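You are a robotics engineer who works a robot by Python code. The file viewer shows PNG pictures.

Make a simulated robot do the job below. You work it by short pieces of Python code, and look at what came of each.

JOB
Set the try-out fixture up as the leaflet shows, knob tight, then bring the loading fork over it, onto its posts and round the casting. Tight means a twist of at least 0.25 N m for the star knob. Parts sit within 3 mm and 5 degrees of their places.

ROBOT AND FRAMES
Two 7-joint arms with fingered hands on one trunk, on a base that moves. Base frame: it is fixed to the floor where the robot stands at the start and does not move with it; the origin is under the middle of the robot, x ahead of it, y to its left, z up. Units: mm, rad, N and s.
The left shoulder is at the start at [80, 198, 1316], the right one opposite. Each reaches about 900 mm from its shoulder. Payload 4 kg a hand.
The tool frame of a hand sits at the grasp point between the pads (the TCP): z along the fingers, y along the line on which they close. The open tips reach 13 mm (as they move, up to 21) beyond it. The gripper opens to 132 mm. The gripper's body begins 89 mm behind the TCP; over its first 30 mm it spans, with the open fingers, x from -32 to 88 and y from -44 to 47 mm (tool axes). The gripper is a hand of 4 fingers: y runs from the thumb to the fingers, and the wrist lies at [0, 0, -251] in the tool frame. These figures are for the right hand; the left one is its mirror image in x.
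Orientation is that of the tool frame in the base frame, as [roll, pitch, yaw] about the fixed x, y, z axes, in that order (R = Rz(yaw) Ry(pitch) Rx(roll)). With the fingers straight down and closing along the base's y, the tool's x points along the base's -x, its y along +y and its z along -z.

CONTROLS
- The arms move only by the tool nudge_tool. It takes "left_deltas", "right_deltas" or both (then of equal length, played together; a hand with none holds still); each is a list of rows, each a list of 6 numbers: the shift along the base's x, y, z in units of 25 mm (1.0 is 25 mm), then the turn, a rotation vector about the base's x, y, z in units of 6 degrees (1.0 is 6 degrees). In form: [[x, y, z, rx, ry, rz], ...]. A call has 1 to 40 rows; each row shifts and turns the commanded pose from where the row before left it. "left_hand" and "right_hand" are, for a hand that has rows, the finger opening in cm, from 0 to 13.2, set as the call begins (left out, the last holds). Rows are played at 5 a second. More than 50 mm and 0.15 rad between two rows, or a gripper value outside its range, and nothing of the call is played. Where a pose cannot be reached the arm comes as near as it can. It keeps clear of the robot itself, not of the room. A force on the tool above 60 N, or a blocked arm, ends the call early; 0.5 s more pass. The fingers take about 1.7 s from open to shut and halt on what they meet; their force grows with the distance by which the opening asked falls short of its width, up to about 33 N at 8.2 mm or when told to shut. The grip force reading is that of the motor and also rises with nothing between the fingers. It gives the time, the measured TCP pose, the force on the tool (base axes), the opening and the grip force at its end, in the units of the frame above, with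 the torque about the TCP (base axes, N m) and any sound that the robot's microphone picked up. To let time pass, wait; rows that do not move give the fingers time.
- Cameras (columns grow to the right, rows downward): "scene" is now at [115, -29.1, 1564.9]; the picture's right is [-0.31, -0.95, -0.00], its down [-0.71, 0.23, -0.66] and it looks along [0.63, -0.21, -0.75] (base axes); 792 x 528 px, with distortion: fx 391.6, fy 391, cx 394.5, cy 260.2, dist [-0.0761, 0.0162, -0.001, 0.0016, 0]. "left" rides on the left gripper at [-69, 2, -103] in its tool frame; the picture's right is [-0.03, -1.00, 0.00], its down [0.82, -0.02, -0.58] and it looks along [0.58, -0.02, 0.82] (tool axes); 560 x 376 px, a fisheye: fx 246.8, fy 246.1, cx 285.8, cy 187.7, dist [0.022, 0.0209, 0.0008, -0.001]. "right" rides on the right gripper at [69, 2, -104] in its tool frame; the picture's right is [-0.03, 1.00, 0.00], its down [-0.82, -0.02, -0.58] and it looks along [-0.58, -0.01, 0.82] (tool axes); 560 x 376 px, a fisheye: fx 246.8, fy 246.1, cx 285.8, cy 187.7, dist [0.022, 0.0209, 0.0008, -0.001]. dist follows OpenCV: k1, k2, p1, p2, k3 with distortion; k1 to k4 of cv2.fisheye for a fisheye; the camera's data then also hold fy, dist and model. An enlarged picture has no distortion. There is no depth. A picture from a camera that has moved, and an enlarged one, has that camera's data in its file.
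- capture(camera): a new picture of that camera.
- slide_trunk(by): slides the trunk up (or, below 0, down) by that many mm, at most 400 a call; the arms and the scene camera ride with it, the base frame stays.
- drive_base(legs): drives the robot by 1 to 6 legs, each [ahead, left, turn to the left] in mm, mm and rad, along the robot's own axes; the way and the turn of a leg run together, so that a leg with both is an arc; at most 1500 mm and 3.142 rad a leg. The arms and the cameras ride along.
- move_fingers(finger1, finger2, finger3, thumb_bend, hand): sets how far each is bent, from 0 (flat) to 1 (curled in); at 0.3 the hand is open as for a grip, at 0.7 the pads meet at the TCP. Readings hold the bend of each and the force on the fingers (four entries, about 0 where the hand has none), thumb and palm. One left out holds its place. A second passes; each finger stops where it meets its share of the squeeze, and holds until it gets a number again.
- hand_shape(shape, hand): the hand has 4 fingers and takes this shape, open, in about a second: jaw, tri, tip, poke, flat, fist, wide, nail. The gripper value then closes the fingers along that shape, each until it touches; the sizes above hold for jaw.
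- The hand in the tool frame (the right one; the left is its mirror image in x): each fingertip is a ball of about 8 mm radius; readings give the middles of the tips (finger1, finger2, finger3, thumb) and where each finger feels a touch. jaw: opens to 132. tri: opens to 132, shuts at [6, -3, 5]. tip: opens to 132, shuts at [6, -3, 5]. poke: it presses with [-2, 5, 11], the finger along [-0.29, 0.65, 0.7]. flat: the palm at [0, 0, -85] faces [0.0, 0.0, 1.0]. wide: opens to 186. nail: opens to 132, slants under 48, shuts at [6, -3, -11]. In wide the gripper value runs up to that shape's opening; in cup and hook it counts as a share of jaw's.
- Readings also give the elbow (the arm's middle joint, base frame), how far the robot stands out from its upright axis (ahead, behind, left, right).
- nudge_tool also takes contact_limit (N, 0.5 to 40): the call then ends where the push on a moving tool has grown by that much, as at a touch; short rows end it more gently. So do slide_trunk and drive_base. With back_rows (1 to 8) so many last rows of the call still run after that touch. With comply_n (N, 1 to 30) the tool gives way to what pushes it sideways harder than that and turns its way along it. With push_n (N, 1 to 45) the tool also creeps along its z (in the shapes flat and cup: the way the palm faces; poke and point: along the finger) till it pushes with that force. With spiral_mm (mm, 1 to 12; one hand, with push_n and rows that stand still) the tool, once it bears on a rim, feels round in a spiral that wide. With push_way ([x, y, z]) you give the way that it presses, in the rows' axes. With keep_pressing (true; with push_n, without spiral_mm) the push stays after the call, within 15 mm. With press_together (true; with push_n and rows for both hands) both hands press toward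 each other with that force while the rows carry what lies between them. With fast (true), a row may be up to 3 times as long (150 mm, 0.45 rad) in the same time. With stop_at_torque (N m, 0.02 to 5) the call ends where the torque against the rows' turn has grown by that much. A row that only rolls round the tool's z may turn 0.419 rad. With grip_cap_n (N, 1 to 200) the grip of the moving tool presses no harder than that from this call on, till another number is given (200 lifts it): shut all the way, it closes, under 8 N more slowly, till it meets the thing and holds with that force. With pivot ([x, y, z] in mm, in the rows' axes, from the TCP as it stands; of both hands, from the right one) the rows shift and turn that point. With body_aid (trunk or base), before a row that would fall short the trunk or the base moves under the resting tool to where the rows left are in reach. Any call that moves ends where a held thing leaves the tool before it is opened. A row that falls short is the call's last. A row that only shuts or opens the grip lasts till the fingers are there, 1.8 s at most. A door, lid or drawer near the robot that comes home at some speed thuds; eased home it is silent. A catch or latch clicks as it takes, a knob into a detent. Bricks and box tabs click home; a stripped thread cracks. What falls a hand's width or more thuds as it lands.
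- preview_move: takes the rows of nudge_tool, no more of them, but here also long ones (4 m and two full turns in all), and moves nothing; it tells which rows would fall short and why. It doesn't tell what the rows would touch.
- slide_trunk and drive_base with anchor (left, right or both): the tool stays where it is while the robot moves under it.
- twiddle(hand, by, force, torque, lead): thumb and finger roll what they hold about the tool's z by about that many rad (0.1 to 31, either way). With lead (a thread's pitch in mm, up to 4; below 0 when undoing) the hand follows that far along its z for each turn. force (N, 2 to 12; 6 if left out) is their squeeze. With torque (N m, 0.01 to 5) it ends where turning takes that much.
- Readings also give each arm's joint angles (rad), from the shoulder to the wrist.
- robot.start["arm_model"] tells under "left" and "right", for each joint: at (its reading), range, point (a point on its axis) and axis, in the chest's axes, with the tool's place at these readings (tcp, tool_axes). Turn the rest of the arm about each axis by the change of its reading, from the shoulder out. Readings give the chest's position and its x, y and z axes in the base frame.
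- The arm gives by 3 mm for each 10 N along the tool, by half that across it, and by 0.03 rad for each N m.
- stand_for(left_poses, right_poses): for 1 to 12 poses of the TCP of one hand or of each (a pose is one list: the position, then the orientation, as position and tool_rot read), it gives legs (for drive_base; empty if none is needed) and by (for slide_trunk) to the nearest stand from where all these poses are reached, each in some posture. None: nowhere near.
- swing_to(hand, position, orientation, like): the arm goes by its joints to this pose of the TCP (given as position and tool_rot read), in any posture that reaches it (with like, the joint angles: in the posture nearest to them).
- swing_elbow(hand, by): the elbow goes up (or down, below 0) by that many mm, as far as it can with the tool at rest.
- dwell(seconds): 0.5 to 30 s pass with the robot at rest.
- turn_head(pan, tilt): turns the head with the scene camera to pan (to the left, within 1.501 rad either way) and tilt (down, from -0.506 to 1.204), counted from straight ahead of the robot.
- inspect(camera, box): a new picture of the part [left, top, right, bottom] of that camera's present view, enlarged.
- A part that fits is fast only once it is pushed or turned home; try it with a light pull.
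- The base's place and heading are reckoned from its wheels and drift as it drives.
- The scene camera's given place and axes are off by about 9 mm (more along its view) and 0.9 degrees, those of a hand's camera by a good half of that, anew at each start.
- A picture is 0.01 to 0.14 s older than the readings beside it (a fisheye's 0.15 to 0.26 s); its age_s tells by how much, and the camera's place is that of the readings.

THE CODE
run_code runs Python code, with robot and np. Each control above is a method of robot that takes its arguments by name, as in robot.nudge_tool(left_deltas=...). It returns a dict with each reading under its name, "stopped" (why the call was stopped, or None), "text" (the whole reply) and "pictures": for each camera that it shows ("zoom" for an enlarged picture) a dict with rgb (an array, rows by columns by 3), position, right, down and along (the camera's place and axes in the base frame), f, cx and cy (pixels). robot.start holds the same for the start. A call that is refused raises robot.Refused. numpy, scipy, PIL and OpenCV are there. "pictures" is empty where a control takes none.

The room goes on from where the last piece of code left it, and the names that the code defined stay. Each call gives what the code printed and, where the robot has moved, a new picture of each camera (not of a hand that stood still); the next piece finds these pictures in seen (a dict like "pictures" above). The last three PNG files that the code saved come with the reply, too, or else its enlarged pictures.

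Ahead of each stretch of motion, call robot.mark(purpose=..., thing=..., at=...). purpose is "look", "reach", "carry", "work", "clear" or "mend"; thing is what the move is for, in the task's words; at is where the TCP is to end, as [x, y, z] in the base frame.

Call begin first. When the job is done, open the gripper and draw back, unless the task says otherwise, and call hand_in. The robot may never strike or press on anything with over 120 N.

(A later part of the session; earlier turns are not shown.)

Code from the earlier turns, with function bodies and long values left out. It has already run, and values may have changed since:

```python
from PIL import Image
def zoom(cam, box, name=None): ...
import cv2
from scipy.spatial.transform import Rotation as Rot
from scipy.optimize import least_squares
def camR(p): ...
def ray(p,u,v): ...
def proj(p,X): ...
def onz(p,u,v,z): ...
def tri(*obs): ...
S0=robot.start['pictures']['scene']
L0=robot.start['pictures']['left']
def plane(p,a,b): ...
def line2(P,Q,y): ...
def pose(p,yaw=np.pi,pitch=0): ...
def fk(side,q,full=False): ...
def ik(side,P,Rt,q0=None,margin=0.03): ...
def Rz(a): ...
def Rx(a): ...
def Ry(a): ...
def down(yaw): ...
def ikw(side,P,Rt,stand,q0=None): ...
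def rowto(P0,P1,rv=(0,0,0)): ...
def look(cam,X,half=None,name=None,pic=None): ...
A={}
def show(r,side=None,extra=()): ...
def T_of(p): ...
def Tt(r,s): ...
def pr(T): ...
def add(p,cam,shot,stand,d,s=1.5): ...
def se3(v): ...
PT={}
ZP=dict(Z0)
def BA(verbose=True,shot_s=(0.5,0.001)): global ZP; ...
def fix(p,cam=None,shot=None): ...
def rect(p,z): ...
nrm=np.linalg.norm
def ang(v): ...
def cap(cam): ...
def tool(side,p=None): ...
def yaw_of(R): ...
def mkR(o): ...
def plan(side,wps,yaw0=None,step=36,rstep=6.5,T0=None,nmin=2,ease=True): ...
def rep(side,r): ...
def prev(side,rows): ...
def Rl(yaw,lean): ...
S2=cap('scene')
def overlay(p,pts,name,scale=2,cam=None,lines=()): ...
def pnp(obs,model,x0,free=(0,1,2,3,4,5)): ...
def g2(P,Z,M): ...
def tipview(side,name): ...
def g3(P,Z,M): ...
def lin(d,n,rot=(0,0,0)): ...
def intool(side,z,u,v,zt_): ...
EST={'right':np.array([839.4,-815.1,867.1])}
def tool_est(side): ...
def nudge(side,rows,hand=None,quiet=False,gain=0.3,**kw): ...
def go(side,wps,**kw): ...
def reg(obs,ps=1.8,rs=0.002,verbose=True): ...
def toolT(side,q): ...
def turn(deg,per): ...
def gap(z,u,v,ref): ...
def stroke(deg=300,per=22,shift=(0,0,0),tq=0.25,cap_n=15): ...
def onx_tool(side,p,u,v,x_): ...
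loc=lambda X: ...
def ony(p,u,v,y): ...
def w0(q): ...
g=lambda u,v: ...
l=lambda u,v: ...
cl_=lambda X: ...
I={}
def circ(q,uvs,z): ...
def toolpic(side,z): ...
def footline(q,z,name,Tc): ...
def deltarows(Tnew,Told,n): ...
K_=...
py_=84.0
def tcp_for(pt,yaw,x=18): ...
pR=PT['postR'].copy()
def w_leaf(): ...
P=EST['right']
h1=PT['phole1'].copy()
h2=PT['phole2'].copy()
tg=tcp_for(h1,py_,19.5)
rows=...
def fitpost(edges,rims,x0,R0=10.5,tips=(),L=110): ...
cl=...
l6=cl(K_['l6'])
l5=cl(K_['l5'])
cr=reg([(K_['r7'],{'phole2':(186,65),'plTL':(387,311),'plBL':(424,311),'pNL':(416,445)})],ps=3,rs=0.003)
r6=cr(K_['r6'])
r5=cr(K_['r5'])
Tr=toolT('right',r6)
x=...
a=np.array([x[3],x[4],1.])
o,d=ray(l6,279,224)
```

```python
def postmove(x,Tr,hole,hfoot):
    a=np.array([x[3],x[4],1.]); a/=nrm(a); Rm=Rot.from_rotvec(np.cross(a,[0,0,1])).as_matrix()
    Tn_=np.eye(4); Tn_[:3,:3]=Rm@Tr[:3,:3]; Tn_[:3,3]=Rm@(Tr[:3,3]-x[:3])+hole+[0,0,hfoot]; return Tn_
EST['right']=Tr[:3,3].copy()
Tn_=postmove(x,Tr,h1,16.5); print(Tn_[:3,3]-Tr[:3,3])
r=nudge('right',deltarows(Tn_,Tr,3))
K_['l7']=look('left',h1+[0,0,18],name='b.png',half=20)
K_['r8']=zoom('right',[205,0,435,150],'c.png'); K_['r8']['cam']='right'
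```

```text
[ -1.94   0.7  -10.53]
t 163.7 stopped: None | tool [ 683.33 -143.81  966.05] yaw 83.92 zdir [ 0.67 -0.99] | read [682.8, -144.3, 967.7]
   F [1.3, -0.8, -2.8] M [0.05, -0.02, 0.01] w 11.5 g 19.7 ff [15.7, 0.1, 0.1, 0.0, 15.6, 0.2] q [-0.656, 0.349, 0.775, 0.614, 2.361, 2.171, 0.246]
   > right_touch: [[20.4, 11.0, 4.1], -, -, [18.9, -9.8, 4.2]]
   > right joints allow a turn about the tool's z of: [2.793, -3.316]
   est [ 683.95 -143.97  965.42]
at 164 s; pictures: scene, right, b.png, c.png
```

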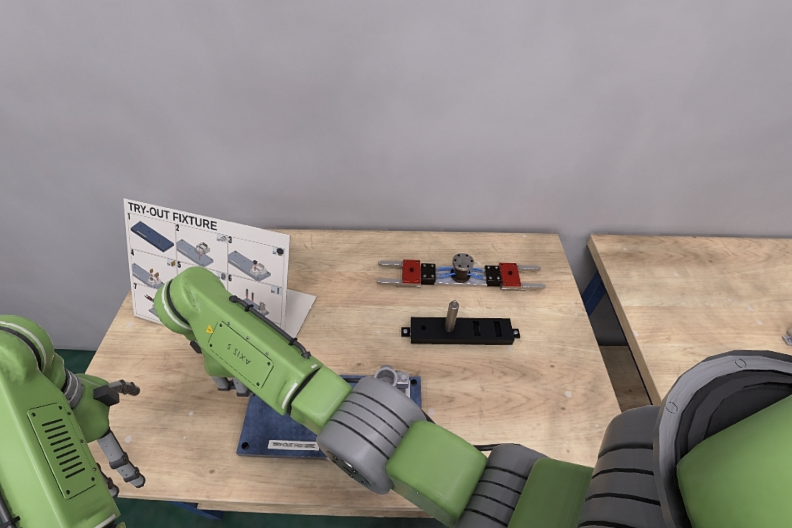

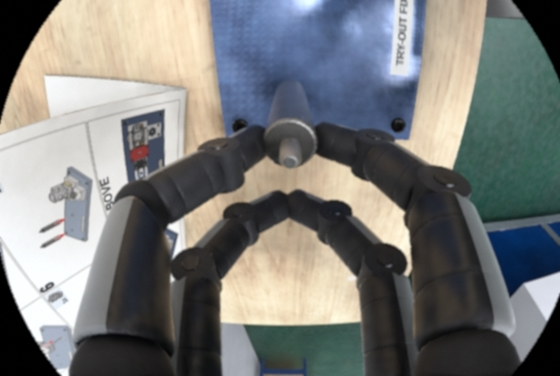

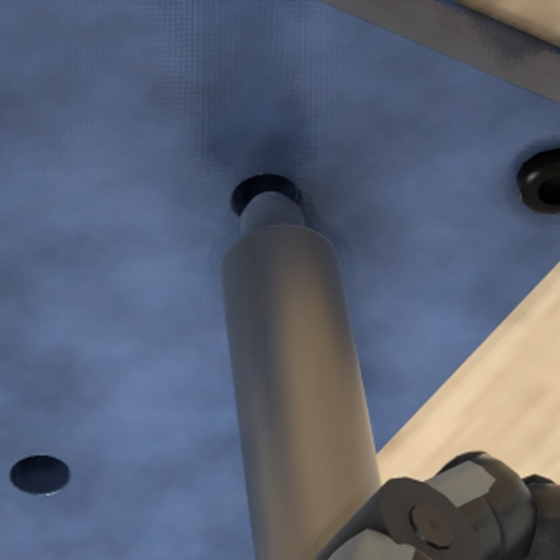

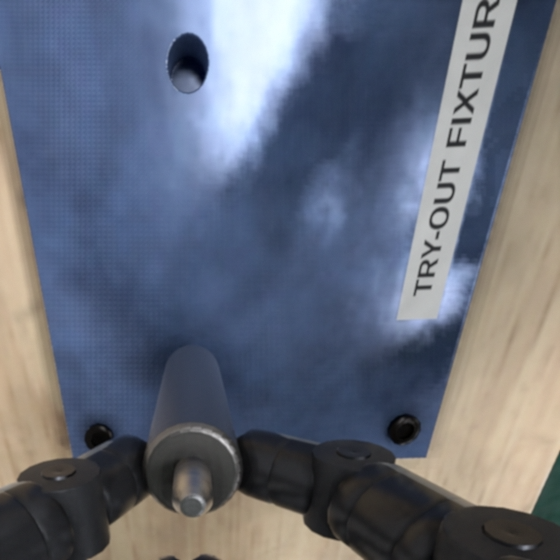

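```python
cl=reg([(K_['l7'],{'phole1':(265.5,198),'phole2':(40,474)})],ps=3,rs=0.003); l7=cl(K_['l7'])
cr=reg([(K_['r8'],{'phole2':(187,63),'plTL':(397,320),'plBL':(437,319),'pNL':(427,457)})],ps=3,rs=0.003); r6=cr(K_['r8']); Tr2=toolT('right',r6)
def same(z,q): 
    o=dict(z); o.update({k:q[k] for k in ('position','right','down','along')}); return o
r6b=same(K_['r6'],r6); r5b=same(K_['r5'],r6)
x=fitpost([(l7,222,272),(l7,256,558),(l7,340,262),(l7,378,480),(r6b,145,325),(r6b,93,558),(r6b,377,325),(r6b,434,558),(r5b,202,370),(r5b,353,370)],[(l7,281,224),(r6b,264,230)],h1+[0,0,17],tips=[(r5b,279,490)],R0=10.66,L=112)
off=x[:3]-14*np.array([x[3],x[4],1])-h1; print('spigot end - hole',off)
if nrm(off[:2])<2:
    EST['right']=Tr2[:3,3].copy()
    r=nudge('right',lin([-off[0],-off[1],-0.5],1)+lin([0,0,-5],3)+lin([0,0,-14],5),contact_limit=5)
    K_['l8']=look('left',h1+[0,0,18],name='b.png',half=20)
```

```text
reg left shift(world) [ 0.64 -0.15 -0.35] rot [0.02 0.01 0.01] rms px 0.1
reg right shift(world) [ 1.45 -1.75 -0.83] rot [ 0.02 -0.04  0.02] rms px 0.5
post foot [ 683.1  -165.88  878.33] lean deg [-0.33 -0.02] R 10.81 L 110.7 rms mm 0.21
spigot end - hole [ 1.16 -0.95  2.73]
t 166.0 stopped: None | tool [ 683.11 -143.76  949.18] yaw 83.92 zdir [ 0.6  -1.13] | read [682.2, -143.9, 949.4]
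   F [-0.2, 0.6, 0.5] M [0.0, 0.0, 0.02] w 11.4 g 20.0 ff [16.4, 0.0, 0.0, 0.0, 17.1, 0.0] q [-0.658, 0.363, 0.719, 0.62, 2.395, 2.112, 0.283]
   > right_touch: [[20.3, 11.0, 3.8], -, -, [19.7, -10.2, 4.3]]
   > right joints allow a turn about the tool's z of: [2.793, -3.316]
   est [ 683.37 -144.41  946.78]
at 166 s; pictures: scene, right, b.png
```

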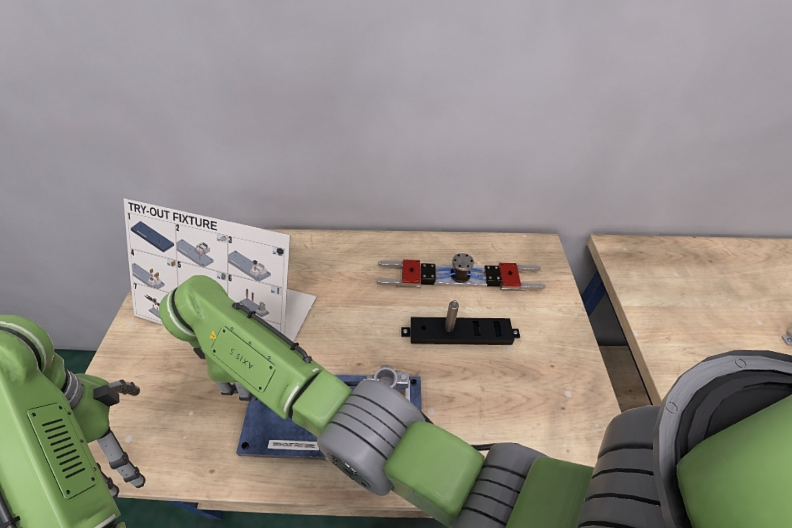

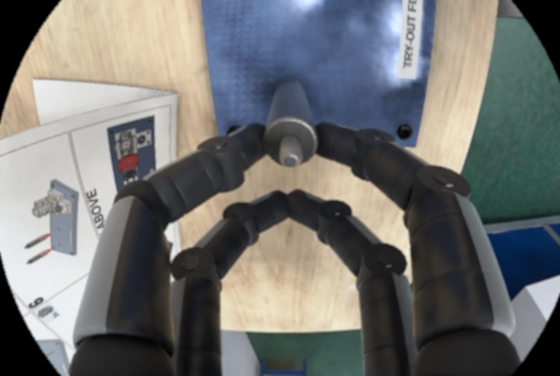

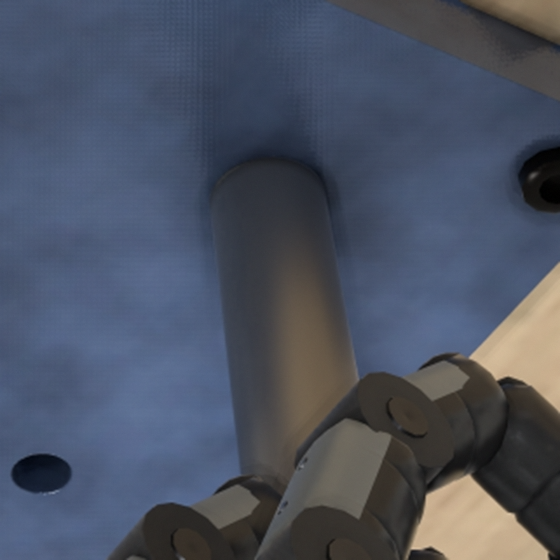

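```python
EST['right'][2]=949.3; P=EST['right']; tg=tcp_for(pR,py_)
rows=go('right',[(P+[0,0,30],py_),(P+[4,-12,50],py_),([720,-270,1004],py_),([800,-500,1000],py_),([tg[0],tg[1],978],py_)],step=40)
if prev('right',rows):
    robot.mark(purpose='clear',thing='post',at=[685,-150,1000])
    r=nudge('right',[[0]*6],hand=3.6,quiet=True)
    robot.mark(purpose='reach',thing='second post',at=[float(tg[0]),float(tg[1]),955])
    r=nudge('right',rows)
    M_={}
    M_['r']=zoom('right',[220,50,360,190],'a.png'); M_['r']['cam']='right'
    M_['l']=look('left',h1+[0,-40,55],name='b.png',half=55)
```

```text
14 rows: every row is in reach
t 171.1 stopped: None | tool [ 825.39 -546.99  975.16] yaw 84.05 zdir [-0.42  0.27] | read [824.7, -548.2, 977.3]
   F [-0.1, 0.3, -0.3] M [0.02, 0.01, 0.02] w 38.6 g 0.0 ff [0.1, 0.0, 0.0, 0.0, 0.0, 0.0] q [0.227, 0.01, 1.127, 0.648, 2.342, 2.243, -0.677]
   > right joints allow a turn about the tool's z of: [4.014, -2.443]
   est [ 825.4  -547.46  977.47]
at 171 s; pictures: scene, right, a.png, b.png
```

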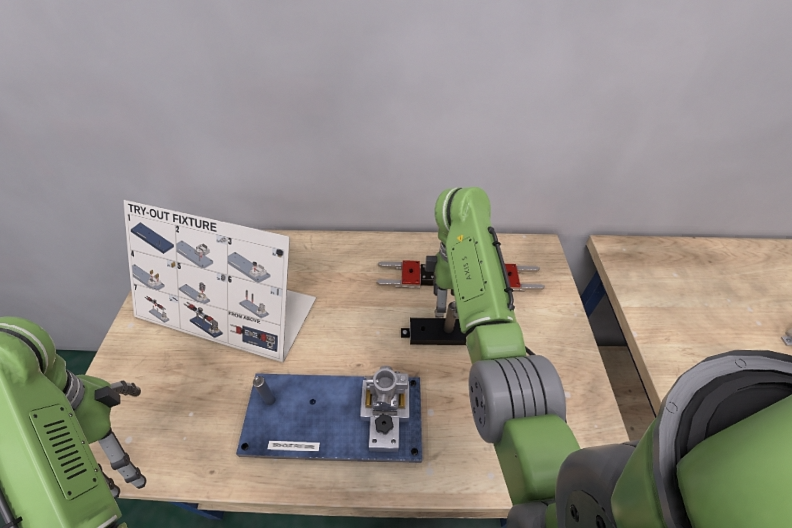

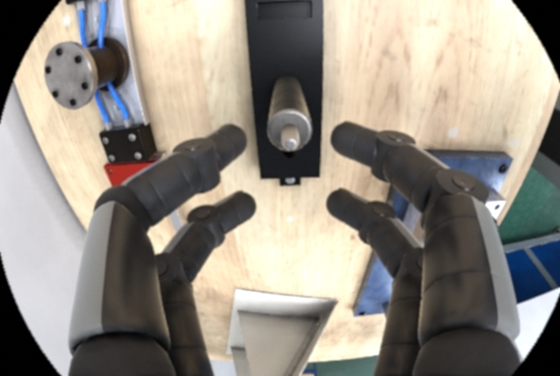

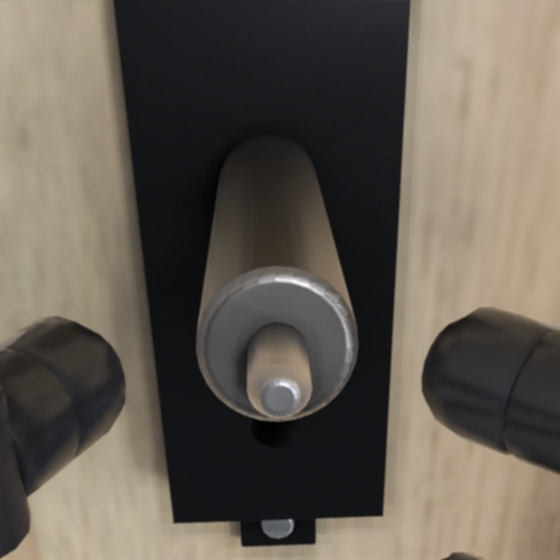

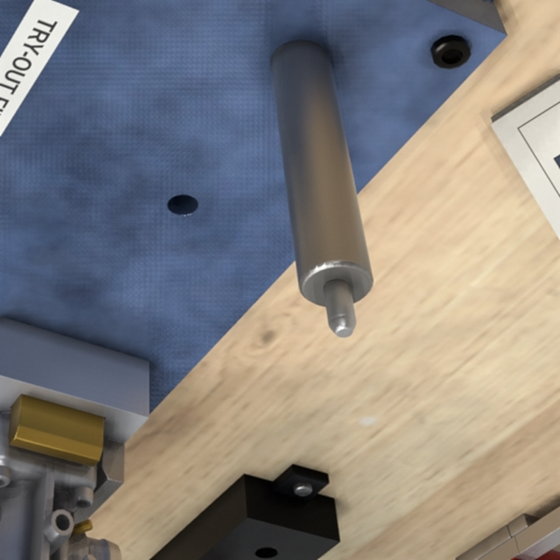

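```python
tp=toolpic('right',M_['r']); rim=[(196,345),(358,345),(277,266),(235,410),(322,408)]
z_=min((abs(circ(tp,rim,z_)[2]-10.75),z_) for z_ in np.arange(5,25,0.25))[1]; cc=circ(tp,rim,z_); print(z_,cc,'base',onz(tp,267,134,977-865.8))
z_=0.5*(z_+16.5); cc=circ(tp,rim,z_); print(z_,cc)
T=tool('right'); d=T[:3,:3]@[cc[0]-18.3,cc[1],0]; d[2]=-(z_+6); print(d)
if nrm(d[:2])<5:
    r=nudge('right',lin(d,3),hand=3.2)
    r=nudge('right',[[0]*6]*9,hand=0,grip_cap_n=20)
    M_['r2']=zoom('right',[230,85,350,205],'a.png'); M_['r2']['cam']='right'
```

```text
12.75 [18.19 -0.01 10.76] base [ 28.07  -0.84 111.2 ]
14.625 [17.44 -0.   10.94]
[  0.09   0.86 -20.62]
t 172.7 stopped: None | tool [ 825.7  -544.41  955.5 ] yaw 83.98 zdir [-0.12  0.1 ] | read [824.5, -545.5, 957.1]
   F [0.0, 0.5, -0.5] M [0.04, -0.02, 0.0] w 32.1 g 0.2 ff [0.1, 0.1, 0.1, 0.0, 0.0, 0.0] q [0.222, 0.012, 1.068, 0.667, 2.379, 2.18, -0.634]
   > right joints allow a turn about the tool's z of: [3.84, -2.443]
   est [ 825.37 -546.11  956.68]
t 175.4 stopped: None | tool [ 825.9  -544.33  955.25] yaw 83.99 zdir [-0.12  0.14] | read [824.7, -545.4, 956.9]
   F [-0.1, -0.3, 0.1] M [0.01, -0.01, 0.0] w 11.8 g 9.5 ff [8.1, 0.0, 0.0, 0.0, 8.4, 0.1] q [0.222, 0.012, 1.068, 0.668, 2.379, 2.18, -0.634]
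   > left_mean force: [0.0, -0.03, -0.14]
   > right_mean force: [0.35, 0.23, 0.03]
   > right_touch: [[19.0, 12.3, 5.2], -, -, [18.4, -10.0, 5.0]]
   > right joints allow a turn about the tool's z of: [3.84, -2.443]
   est [ 825.37 -546.11  956.68]
at 175 s; pictures: scene, right, a.png
```

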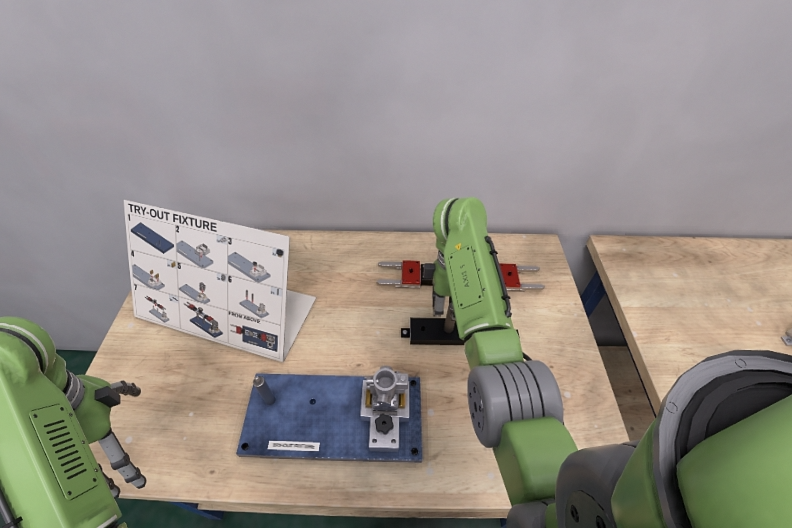

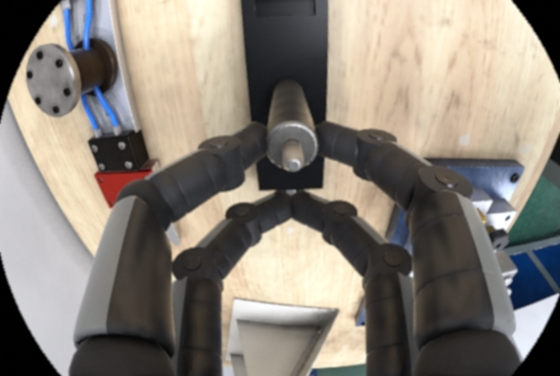

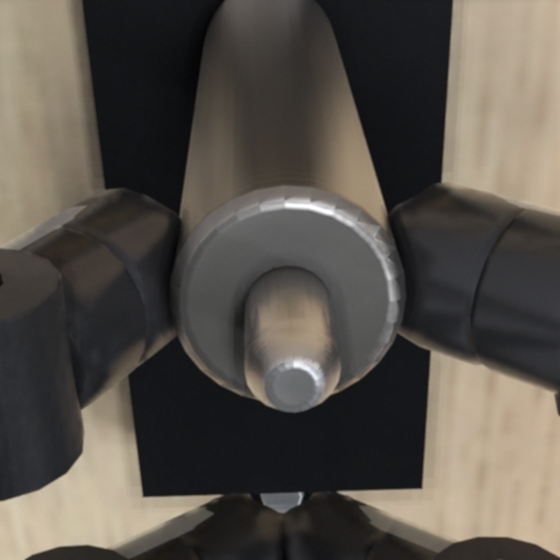

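```python
P=EST['right']; tg=tcp_for(h2,py_,19)+[-0.8,0.3,0]
rows=go('right',[(P+[0,0,20],py_),(P+[-10,22,34],py_),([770,-390,990],py_),([705,-262,985],py_),([tg[0],tg[1],974],py_)],step=32)
if prev('right',rows):
    robot.mark(purpose='carry',thing='second post',at=[float(tg[0]),float(tg[1]),951])
    r=nudge('right',rows)
    M_['l3']=look('left',h2+[0,0,25],name='b.png',half=24)
    M_['r3']=zoom('right',[205,0,435,170],'c.png'); M_['r3']['cam']='right'
    M_['r4']=zoom('right',[245,60,335,180],'a.png'); M_['r4']['cam']='right'
```

```text
14 rows: every row is in reach
t 178.7 stopped: None | tool [ 673.05 -233.4   972.63] yaw 83.93 zdir [-0.02 -0.06] | read [672.6, -235.2, 973.3]
   F [0.3, -0.2, -2.7] M [0.04, 0.0, -0.01] w 11.3 g 19.6 ff [17.5, 0.0, 0.1, 0.1, 18.0, 0.1] q [-0.541, -0.051, 1.044, 0.85, 2.279, 2.332, 0.03]
   > right_touch: [[20.6, 11.9, 4.6], -, -, [19.1, -10.4, 5.0]]
   > right joints allow a turn about the tool's z of: [3.316, -3.142]
   est [ 673.78 -234.86  973.69]
at 179 s; pictures: scene, right, b.png, c.png, a.png
```

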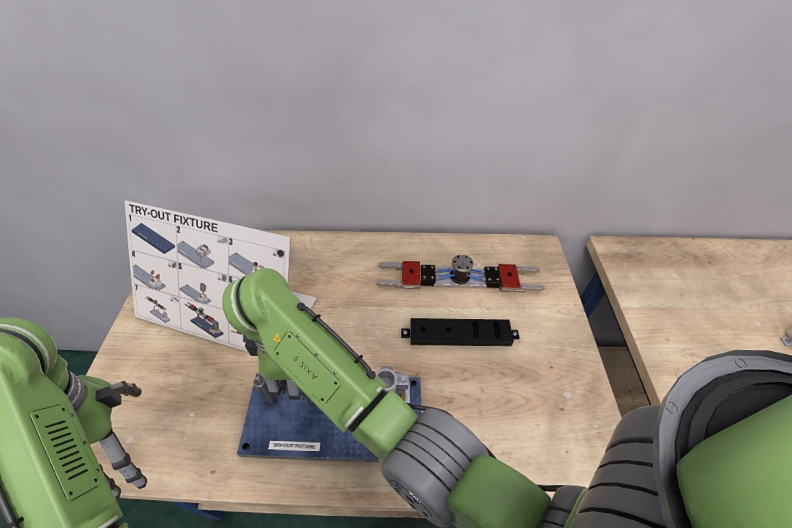

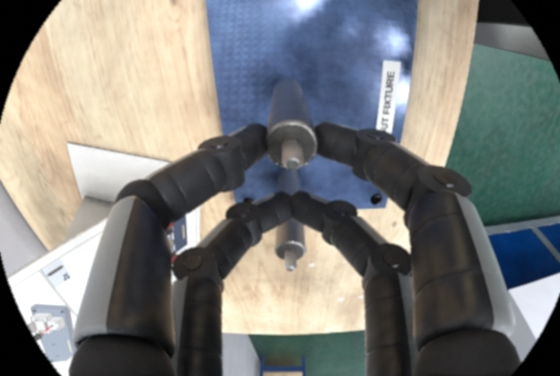

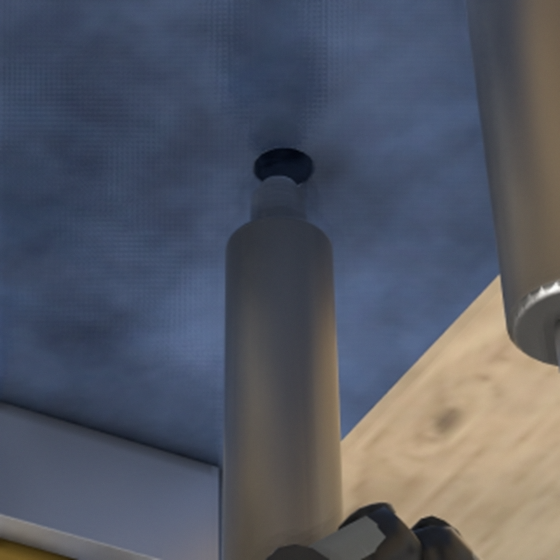

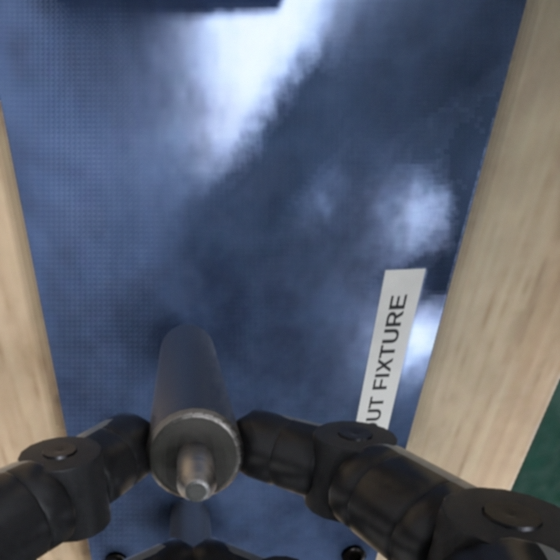

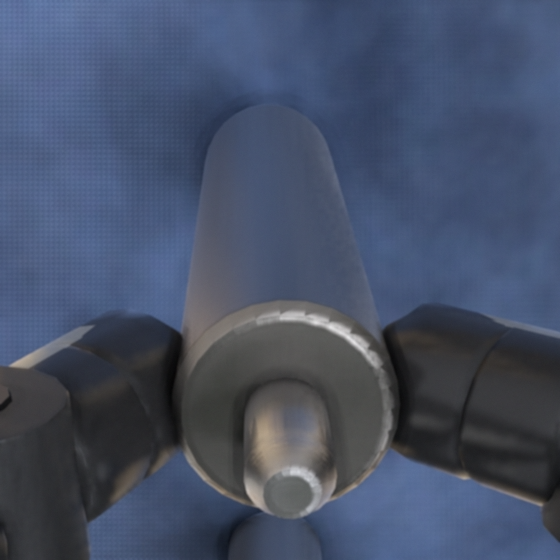

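```python
M_['r5']=zoom('right',[265,160,405,280],'a.png'); M_['r5']['cam']='right'
M_['l4']=look('left',h2+[0,30,25],name='b.png',half=75)
```

```text
at 179 s; pictures: a.png, b.png
```

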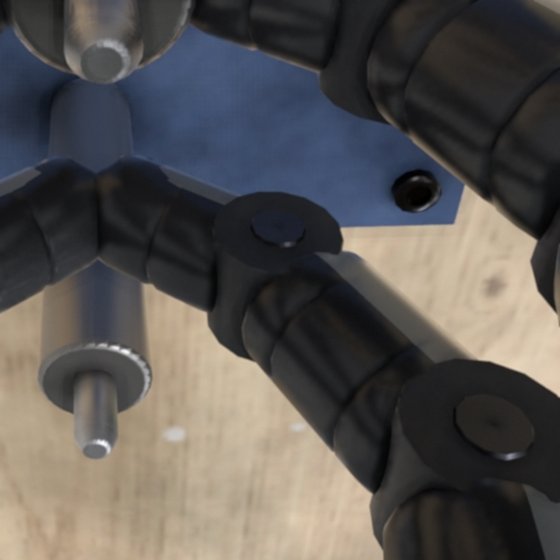

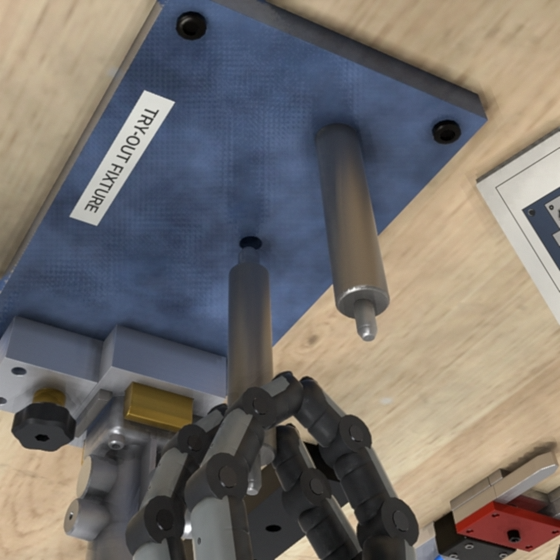

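```python
cl=reg([(M_['l3'],{'phole2':(284,167)}),(M_['l4'],{'pFL':(487,120),'plTL':(175,101),'plBL':(145,90),'plTR':(97,226),'plBR':(68,216),'qhR':(19,371)})],ps=3,rs=0.003); l3=cl(M_['l3']); l4=cl(M_['l4'])
cr=reg([(M_['r3'],{'plTR':(385,270),'plBR':(426,268)}),(M_['r5'],{'pNL':(455,223)})],ps=3,rs=0.002); r4=cr(M_['r4']); r5=cr(M_['r5']); Tr=toolT('right',r4); print('tool',Tr[:3,3])
tip1,e=tri((l4,368,336),(r5,96,451)); print('post 1 tip',tip1-h1,e)
x=fitpost([(l3,226,255),(l3,223,555),(l3,333,255),(l3,342,510),(r4,205,165),(r4,184,310),(r4,329,155),(r4,377,310)],[(l3,280,216),(r4,268,103)],h2+[0,0,23],tips=[(r4,292,495),(l4,253,491)],R0=10.75,L=111)
off=x[:3]-14*np.array([x[3],x[4],1])-h2; print('spigot end - hole',off)
```

```text
reg left shift(world) [-1.62 -0.07 -0.02] rot [ 0.06 -0.01  0.07] rms px 0.5
reg right shift(world) [ 0.34 -2.55  0.04] rot [ 0.03 -0.03  0.03] rms px 0.4
tool [ 673.43 -236.01  972.65]
post 1 tip [  0.14   0.21 110.55] [0.4, 0.4]
post foot [ 671.99 -255.34  882.48] lean deg [-0.78  0.43] R 10.84 L 110.8 rms mm 0.17
spigot end - hole [-0.82 -1.14  6.89]
at 179 s; pictures: none, as the robot has not moved
```

```python
EST['right']=Tr[:3,3].copy()
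Tn_=postmove(x,Tr,h2,16); print(Tn_[:3,3]-Tr[:3,3])
r=nudge('right',deltarows(Tn_,Tr,2))
M_['l5']=look('left',h2+[0,0,25],name='b.png',half=24)
M_['r6']=zoom('right',[205,0,435,170],'c.png'); M_['r6']['cam']='right'
M_['r7']=zoom('right',[265,160,405,280],'a.png'); M_['r7']['cam']='right'
```

```text
[ 2.23  0.36 -4.77]
t 179.7 stopped: None | tool [ 674.82 -232.82  968.06] yaw 83.90 zdir [-0.61  0.21] | read [674.8, -233.3, 968.4]
   F [1.1, 0.1, -3.2] M [0.02, -0.01, -0.05] w 11.3 g 19.7 ff [17.4, 0.0, 0.0, 0.1, 17.9, 0.1] q [-0.532, -0.03, 1.021, 0.84, 2.297, 2.32, 0.033]
   > right_touch: [[19.7, 12.6, 4.8], -, -, [18.8, -9.6, 5.1]]
   > right joints allow a turn about the tool's z of: [3.316, -3.142]
   est [ 675.41 -234.87  967.98]
at 180 s; pictures: scene, right, b.png, c.png, a.png
```

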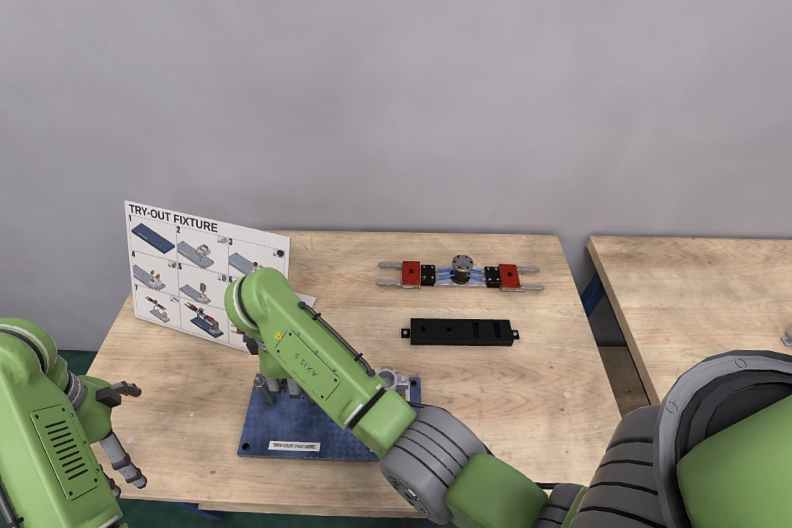

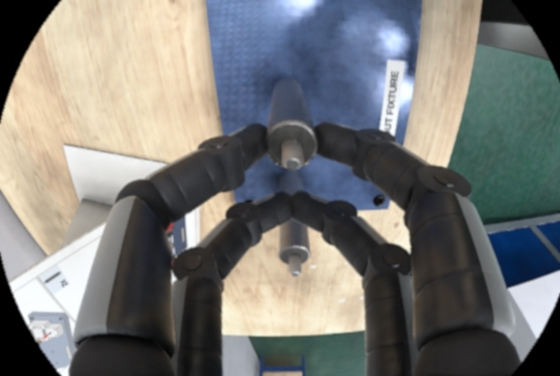

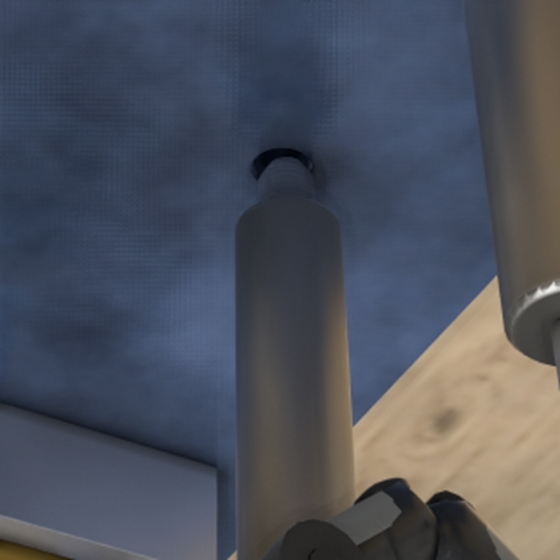

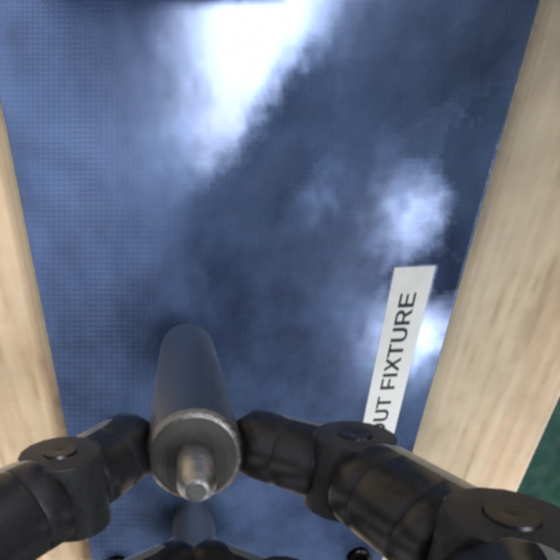

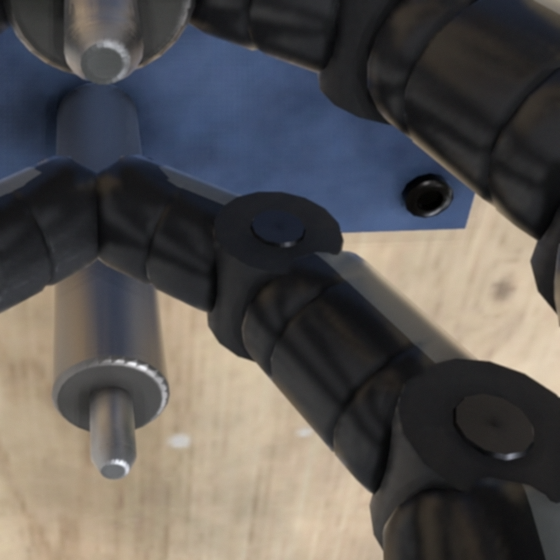

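```python
PT['tip1']=tip1
cl=reg([(M_['l5'],{'phole2':(282,167),'qg':(217,467)})],ps=3,rs=0.002); l3=cl(M_['l5'])
cr=reg([(M_['r6'],{'plTR':(394,267),'plBR':(436,265)}),(M_['r7'],{'pNL':(466,228),'tip1':(114,470)})],ps=3,rs=0.002); rr=cr(M_['r6']); r4=same(M_['r4'],rr); Tr=toolT('right',rr)
x=fitpost([(l3,235,238),(l3,236,550),(l3,342,235),(l3,355,500),(r4,205,165),(r4,184,310),(r4,329,155),(r4,377,310)],[(l3,289,196),(r4,268,103)],h2+[0,0,16],tips=[(r4,292,495)],R0=10.8,L=110.7)
off=x[:3]-14*np.array([x[3],x[4],1])-h2; print('spigot end - hole',off)
if nrm(off[:2])<2:
    EST['right']=Tr[:3,3].copy()
    r=nudge('right',lin([-off[0],-off[1],-0.5],1)+lin([0,0,-4],2)+lin([0,0,-14.5],5),contact_limit=5)
    M_['l6']=look('left',h2+[0,0,25],name='b.png',half=24)
```

```text
reg left shift(world) [-22.53  48.04  54.87] rot [-0.06  0.   -0.14] rms px 22.1
reg right shift(world) [ 1.26 -2.45 -0.46] rot [ 0.05 -0.06 -0.01] rms px 0.5
post foot [ 674.08 -252.31  874.97] lean deg [-0.29  0.14] R 11.97 L 110.2 rms mm 0.43
spigot end - hole [ 1.15  1.96 -0.63]
at 180 s; pictures: none, as the robot has not moved
```

```python
gb=PT['qg'].copy(); gb[2]=ZP['plate']; PT['qgb']=gb
cl=reg([(M_['l5'],{'phole2':(282,167),'qgb':(217,467)})],ps=3,rs=0.002); l3=cl(M_['l5'])
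x=fitpost([(l3,235,238),(l3,236,550),(l3,342,235),(l3,355,500),(r4,205,165),(r4,184,310),(r4,329,155),(r4,377,310)],[(l3,289,196),(r4,268,103)],h2+[0,0,16],tips=[(r4,292,495)],R0=10.8,L=110.7)
off=x[:3]-14*np.array([x[3],x[4],1])-h2; print('spigot end - hole',off)
if nrm(off[:2])<1.6 and abs(x[5]-10.8)<0.3:
    EST['right']=Tr[:3,3].copy()
    r=nudge('right',lin([-off[0],-off[1],-0.5],1)+lin([0,0,-4],2)+lin([0,0,-14.5],5),contact_limit=5)
    M_['l6']=look('left',h2+[0,0,25],name='b.png',half=24)
```

```text
reg left shift(world) [-0.62 -1.74 -1.93] rot [ 0.06 -0.04  0.05] rms px 0.7
post foot [ 673.95 -254.22  877.3 ] lean deg [-0.22 -0.46] R 10.83 L 113.2 rms mm 0.08
spigot end - hole [1.   0.2  1.71]
t 182.2 stopped: stopped in row 8 (right hand): the force on the tool changed by as much as was asked; the commanded pose now lies on the row's line, as far along as the tool got | tool [ 674.96 -232.32  951.83] yaw 84.00 zdir [-0.52  0.09] | read [673.3, -231.8, 952.9]
   F [0.4, 0.5, 0.4] M [0.02, -0.03, 0.04] w 11.3 g 20.4 ff [18.2, 0.0, 0.1, 0.0, 19.1, 0.0] q [-0.536, -0.021, 0.969, 0.85, 2.33, 2.265, 0.072]
   > right_touch: [[19.0, 12.5, 4.9], -, -, [19.1, -10.6, 5.4]]
   > right joints allow a turn about the tool's z of: [3.142, -3.316]
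   > stopped in row 8 (right hand): the force on the tool changed by as much as was asked; the commanded pose now lies on the row's line, as far along as the tool got
   est [ 674.87 -234.52  952.36]
at 182 s; pictures: scene, right, b.png
```

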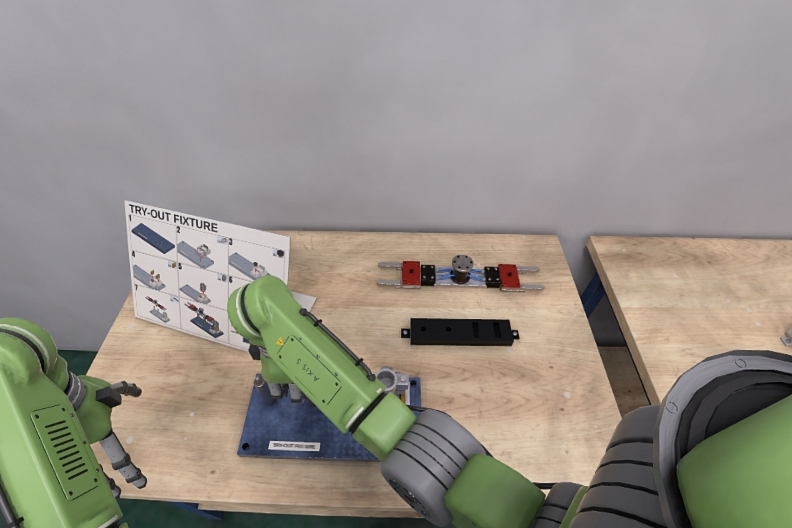

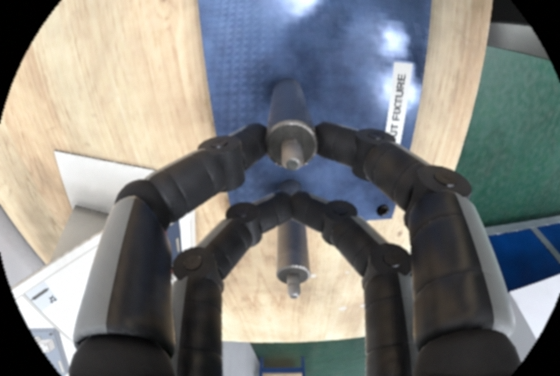

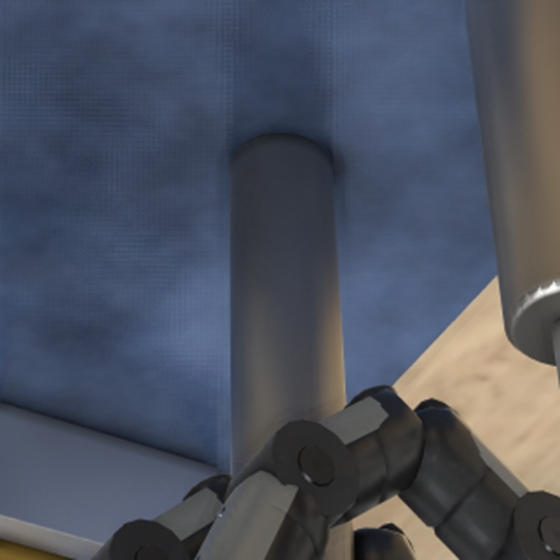

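```python
fc=np.mean([PT['b'+s+k] for s in 'LR' for k in ('FL','FR','NL','NR')],axis=0); print(fc)
N_={}
N_['s']=look('scene',fc+[0,0,5],name='a.png',half=66)
N_['sw']=look('scene',fc,name='b.png',half=92)
Image.fromarray(cv2.resize(K_['l2']['rgb'][100:420,200:560],None,fx=2.5,fy=2.5,interpolation=cv2.INTER_CUBIC)).save('c.png')
```

```text
[ 988.8  -626.8   870.27]
at 182 s; pictures: a.png, b.png, c.png
```

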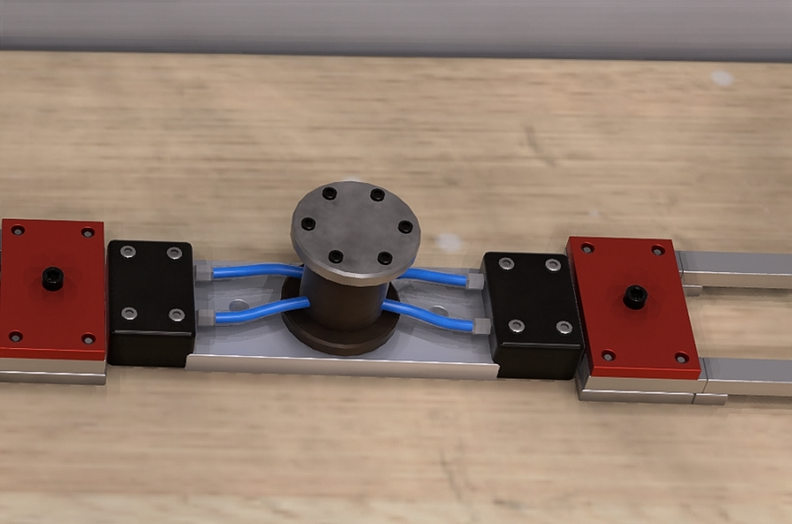

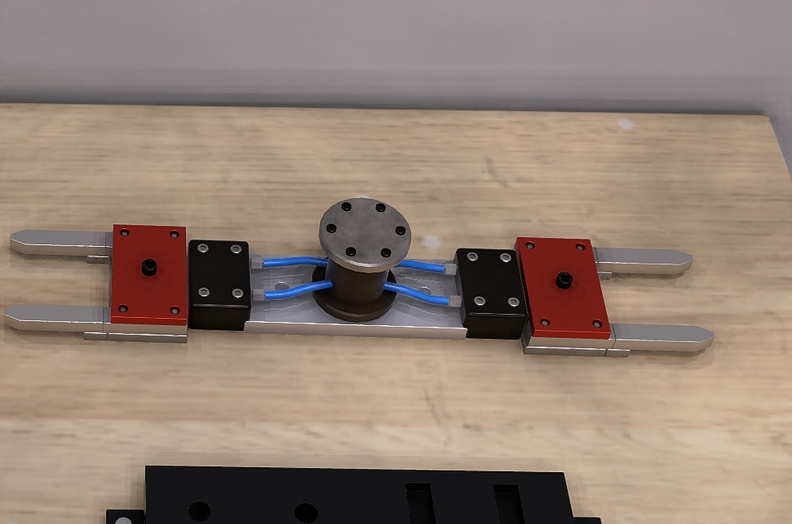

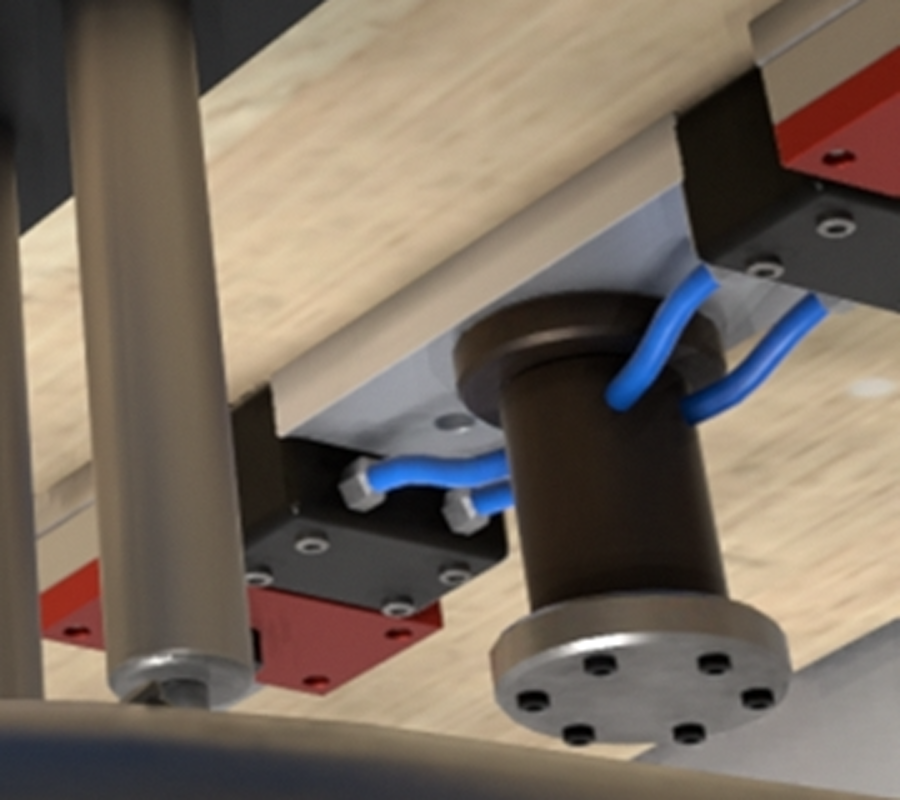

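```python
cs_=reg([(N_['s'],{'bLFL':(128,252),'bLFR':(175,253),'bLNL':(128,314),'bLNR':(177,315),'bRFL':(506,264),'bRFR':(553,265),'bRNL':(516,326),'bRNR':(564,327),'dLFL':(19,230),'dLFR':(88,232),'dLNL':(17,337),'dLNR':(88,339),'dRFL':(587,248),'dRFR':(658,251),'dRNL':(608,356),'dRNR':(681,358),'tspot5':(722,77)}),(N_['sw'],{'kFL':(146,465),'kFR':(565,472)})],ps=3,rs=0.003)
fs=cs_(N_['s']); fsw=cs_(N_['sw']); f0=w0(fix(A['forkL'],'scene','S0'))
FY=np.mean([ang(PT['dL'+k]-PT['dR'+k2])-90 for k,k2 in (('FL','FR'),('NL','NR'))]); FC=np.r_[fc[:2],ZP['table']]; print('fork yaw',FY,FC)
fl_=lambda X:Rz(-FY)@(X-FC)
FM={}
for k,(a,b) in {'oFL':((329,192),(576,161)),'oFR':((377,194),(615,157)),'oL':((308,223),(569,183)),'oR':((405,226),(647,174)),'oNL':((335,256),(601,201)),'oNR':((385,257),(641,196)),'hR':((439,311),(668,267))}.items():
    X,e=tri((fs,*a),(f0,*b)); FM[k]=fl_(X); print(k,FM[k],e)
for n in PT:
    if n[0] in 'bd' and len(n)==4: FM[n]=fl_(PT[n])
print({k:v.round(1).tolist() for k,v in FM.items() if k[0] in 'bd'})
def onx(q,u,v,x_):
    o,d=ray(q,u,v); o=fl_(o); d=Rz(-FY)@d; return o+d*(x_-o[0])/d[0]
for uv in ((187,354),(185,368),(498,364),(498,378)): print('bar',[onx(fs,*uv,x_) for x_ in (-28,-26)])
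print('bar bottom on table',fl_(onz(fs,185,368,ZP['table'])),'red side bottom',fl_(onz(fs,106,384,ZP['table'])))
for z in (10,12): print('holes',fl_(onz(fs,239,304,ZP['table']+z)),fl_(onz(fs,439,311,ZP['table']+z)))
for uv in ((291,228),(421,232)): print('flange',onx(fs,*uv,0))
print('flange front',onx(fs,357,278,-27),onx(fs,357,287,-27))
for uv in ((302,290),(390,290)): print('column',onx(fs,*uv,0))
for uv in ((10,240),(4,314),(693,260),(714,333),(60,230),(60,246),(60,306),(60,322)): print('prong',fl_(onz(fsw,*uv,ZP['table']+18)))
```

```text
reg scene shift(world) [-0.14  0.45  1.1 ] rot [-0.03  0.09  0.02] rms px 0.8
fork yaw -6.734566029576072 [ 988.8  -626.8   842.46]
oFL [18.48 10.74 71.56] [0.0, 0.0]
oFR [ 18.07 -10.31  71.55] [0.1, 0.1]
oL [-0.12 21.33 71.74] [0.1, 0.1]
oR [ -0.21 -20.72  71.69] [0.0, 0.0]
oNL [-18.56  11.06  71.76] [0.1, 0.1]
oNR [-18.33 -10.38  71.76] [0.0, 0.0]
hR [  3.72 -46.61   9.04] [0.5, 0.5]
{'bLFL': [17.8, 96.3, 27.8], 'bLFR': [17.9, 74.7, 27.8], 'bLNL': [-17.8, 96.1, 27.8], 'bLNR': [-17.8, 74.9, 27.8], 'bRFL': [17.9, -74.9, 27.8], 'bRFR': [18.0, -96.3, 27.9], 'bRNL': [-18.0, -74.8, 27.7], 'bRNR': [-18.1, -95.9, 27.8], 'dLFL': [31.0, 146.8, 24.9], 'dLFR': [31.4, 113.5, 24.9], 'dLNL': [-31.4, 146.3, 24.9], 'dLNR': [-30.6, 114.2, 24.9], 'dRFL': [30.3, -114.0, 24.9], 'dRFR': [30.7, -146.5, 24.9], 'dRNL': [-30.9, -113.8, 24.9], 'dRNR': [-31.1, -146.3, 24.9]}
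bar [array([-28.  ,  69.7 ,  12.72]), array([-26.  ,  69.41,  10.17])]
bar [array([-28.  ,  69.73,   2.53]), array([-26.  ,  69.44,  -0.05])]
bar [array([-28.  , -68.47,  12.44]), array([-26.  , -69.19,   9.89])]
bar [array([-28.  , -70.36,   2.31]), array([-26.  , -71.08,  -0.27])]
bar bottom on table [-26.04  69.45   0.  ] red side bottom [-36.46 105.11  -0.  ]
holes [ 3.95 44.7  10.  ] [  3.43 -46.08  10.  ]
holes [ 2.3  44.98 12.  ] [  1.79 -45.57  12.  ]
flange [ 0.   28.19 67.91]
flange [  0.   -28.26  67.86]
flange front [-27.     1.73  67.55] [-27.     0.9   61.56]
column [ 0.   18.29 26.04]
column [  0.   -20.83  27.92]
prong [ 28.15 220.01  18.  ]
prong [-32.71 220.11  18.  ]
prong [  28.71 -219.74   18.  ]
prong [ -30.41 -220.     18.  ]
prong [ 38.02 188.04  18.  ]
prong [ 24.33 187.5   18.  ]
prong [-25.   185.55  18.  ]
prong [-37.64 185.05  18.  ]
at 182 s; pictures: none, as the robot has not moved
```

```python
ps=fix(same(S0,I['s2']),'scene'); pl_=fix(same(L0,I['l2']),'left')
Pq=plane(ps,(195,476),(495,474)); Qq=plane(pl_,(346,13),(246,209))
for y in (-200,-400,-600): print('shelf edge',line2(Pq,Qq,y))
Pq=plane(ps,(130,440),(600,430)); print('top edge',onz(ps,130,439,ZP['table']),onz(ps,400,437,ZP['table']),onz(ps,604,430,ZP['table']))
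print('leg foot',onz(ps,490,486,0),onz(ps,213,490,0))
print(r['chest position'],r['robot x, y, heading'])
for st in ((226,-387,14.2,1300),(222,-400,24,1300),(222,-400,24,1340),(218,-430,26,1340),(218,-430,26,1400)):
    print(st)
    for nm,P_,y in (('pick',[989,-627,884],-6.7),('above',[989,-627,925],-6.7),('place',[677,-210,1030],-5.7)):
        print('  ',nm,*ikw('right',P_,down(y),st,[0.3,0.7,0.4,0.6,2.4,2.1,0.8]))
```

```text
shelf edge [ 589.69 -200.     39.24]
shelf edge [ 579.49 -400.    -12.44]
shelf edge [ 569.3  -600.    -64.13]
top edge [517.07  89.63 842.46] [ 466.3  -459.54  842.46] [ 422.53 -878.01  842.46]
leg foot [ 489.73 -824.08    0.  ] [594.57 228.06   0.  ]
[225.3, -384.9, 1408.0] [223.9, -388.8, 0.249]
(226, -387, 14.2, 1300)
   pick [ 0.36  1.31 -0.21  0.33  2.63  1.69  1.07] 13.214455386017669
   above [ 0.36  1.38 -0.21  0.33  2.58  1.79  1.02] 6.180720070890992
   place [-0.57  0.13  1.46  0.45  1.9   2.8   1.25] 0.0011108905422395527
(222, -400, 24, 1300)
   pick [0.55 1.12 0.01 0.39 2.56 1.83 0.98] 0.0030635215372348864
   above [0.55 1.03 0.18 0.43 2.47 2.02 0.89] 0.001068120484377559
   place [-0.42 -0.    1.6   0.45  1.89  2.82  1.25] 0.0011938924682698682
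(222, -400, 24, 1340)
   pick [ 0.55  1.25 -0.21  0.33  2.66  1.62  1.08] 5.681861857519327
   above [0.55 1.12 0.01 0.39 2.56 1.84 0.98] 0.002931382051113495
   place [-0.42 -0.03  1.4   0.68  1.91  2.8   1.27] 0.0011075037783769533
(218, -430, 26, 1340)
   pick [ 0.54  1.25 -0.21  0.33  2.66  1.63  1.11] 2.913354603428403
   above [0.54 1.05 0.08 0.42 2.54 1.88 1.  ] 0.0018275947633489954
   place [-0.42  0.07  1.3   0.67  1.91  2.79  1.32] 0.0010321647253243706
(218, -430, 26, 1400)
   pick [ 0.54  1.16 -0.21  0.33  2.72  1.47  1.17] 19.92753577611262
   above [ 0.54  1.22 -0.21  0.33  2.68  1.58  1.13] 7.833118370335787
   place [-0.42  0.1   0.95  0.96  1.98  2.71  1.38] 0.0008371174164062014
at 182 s; pictures: none, as the robot has not moved
```

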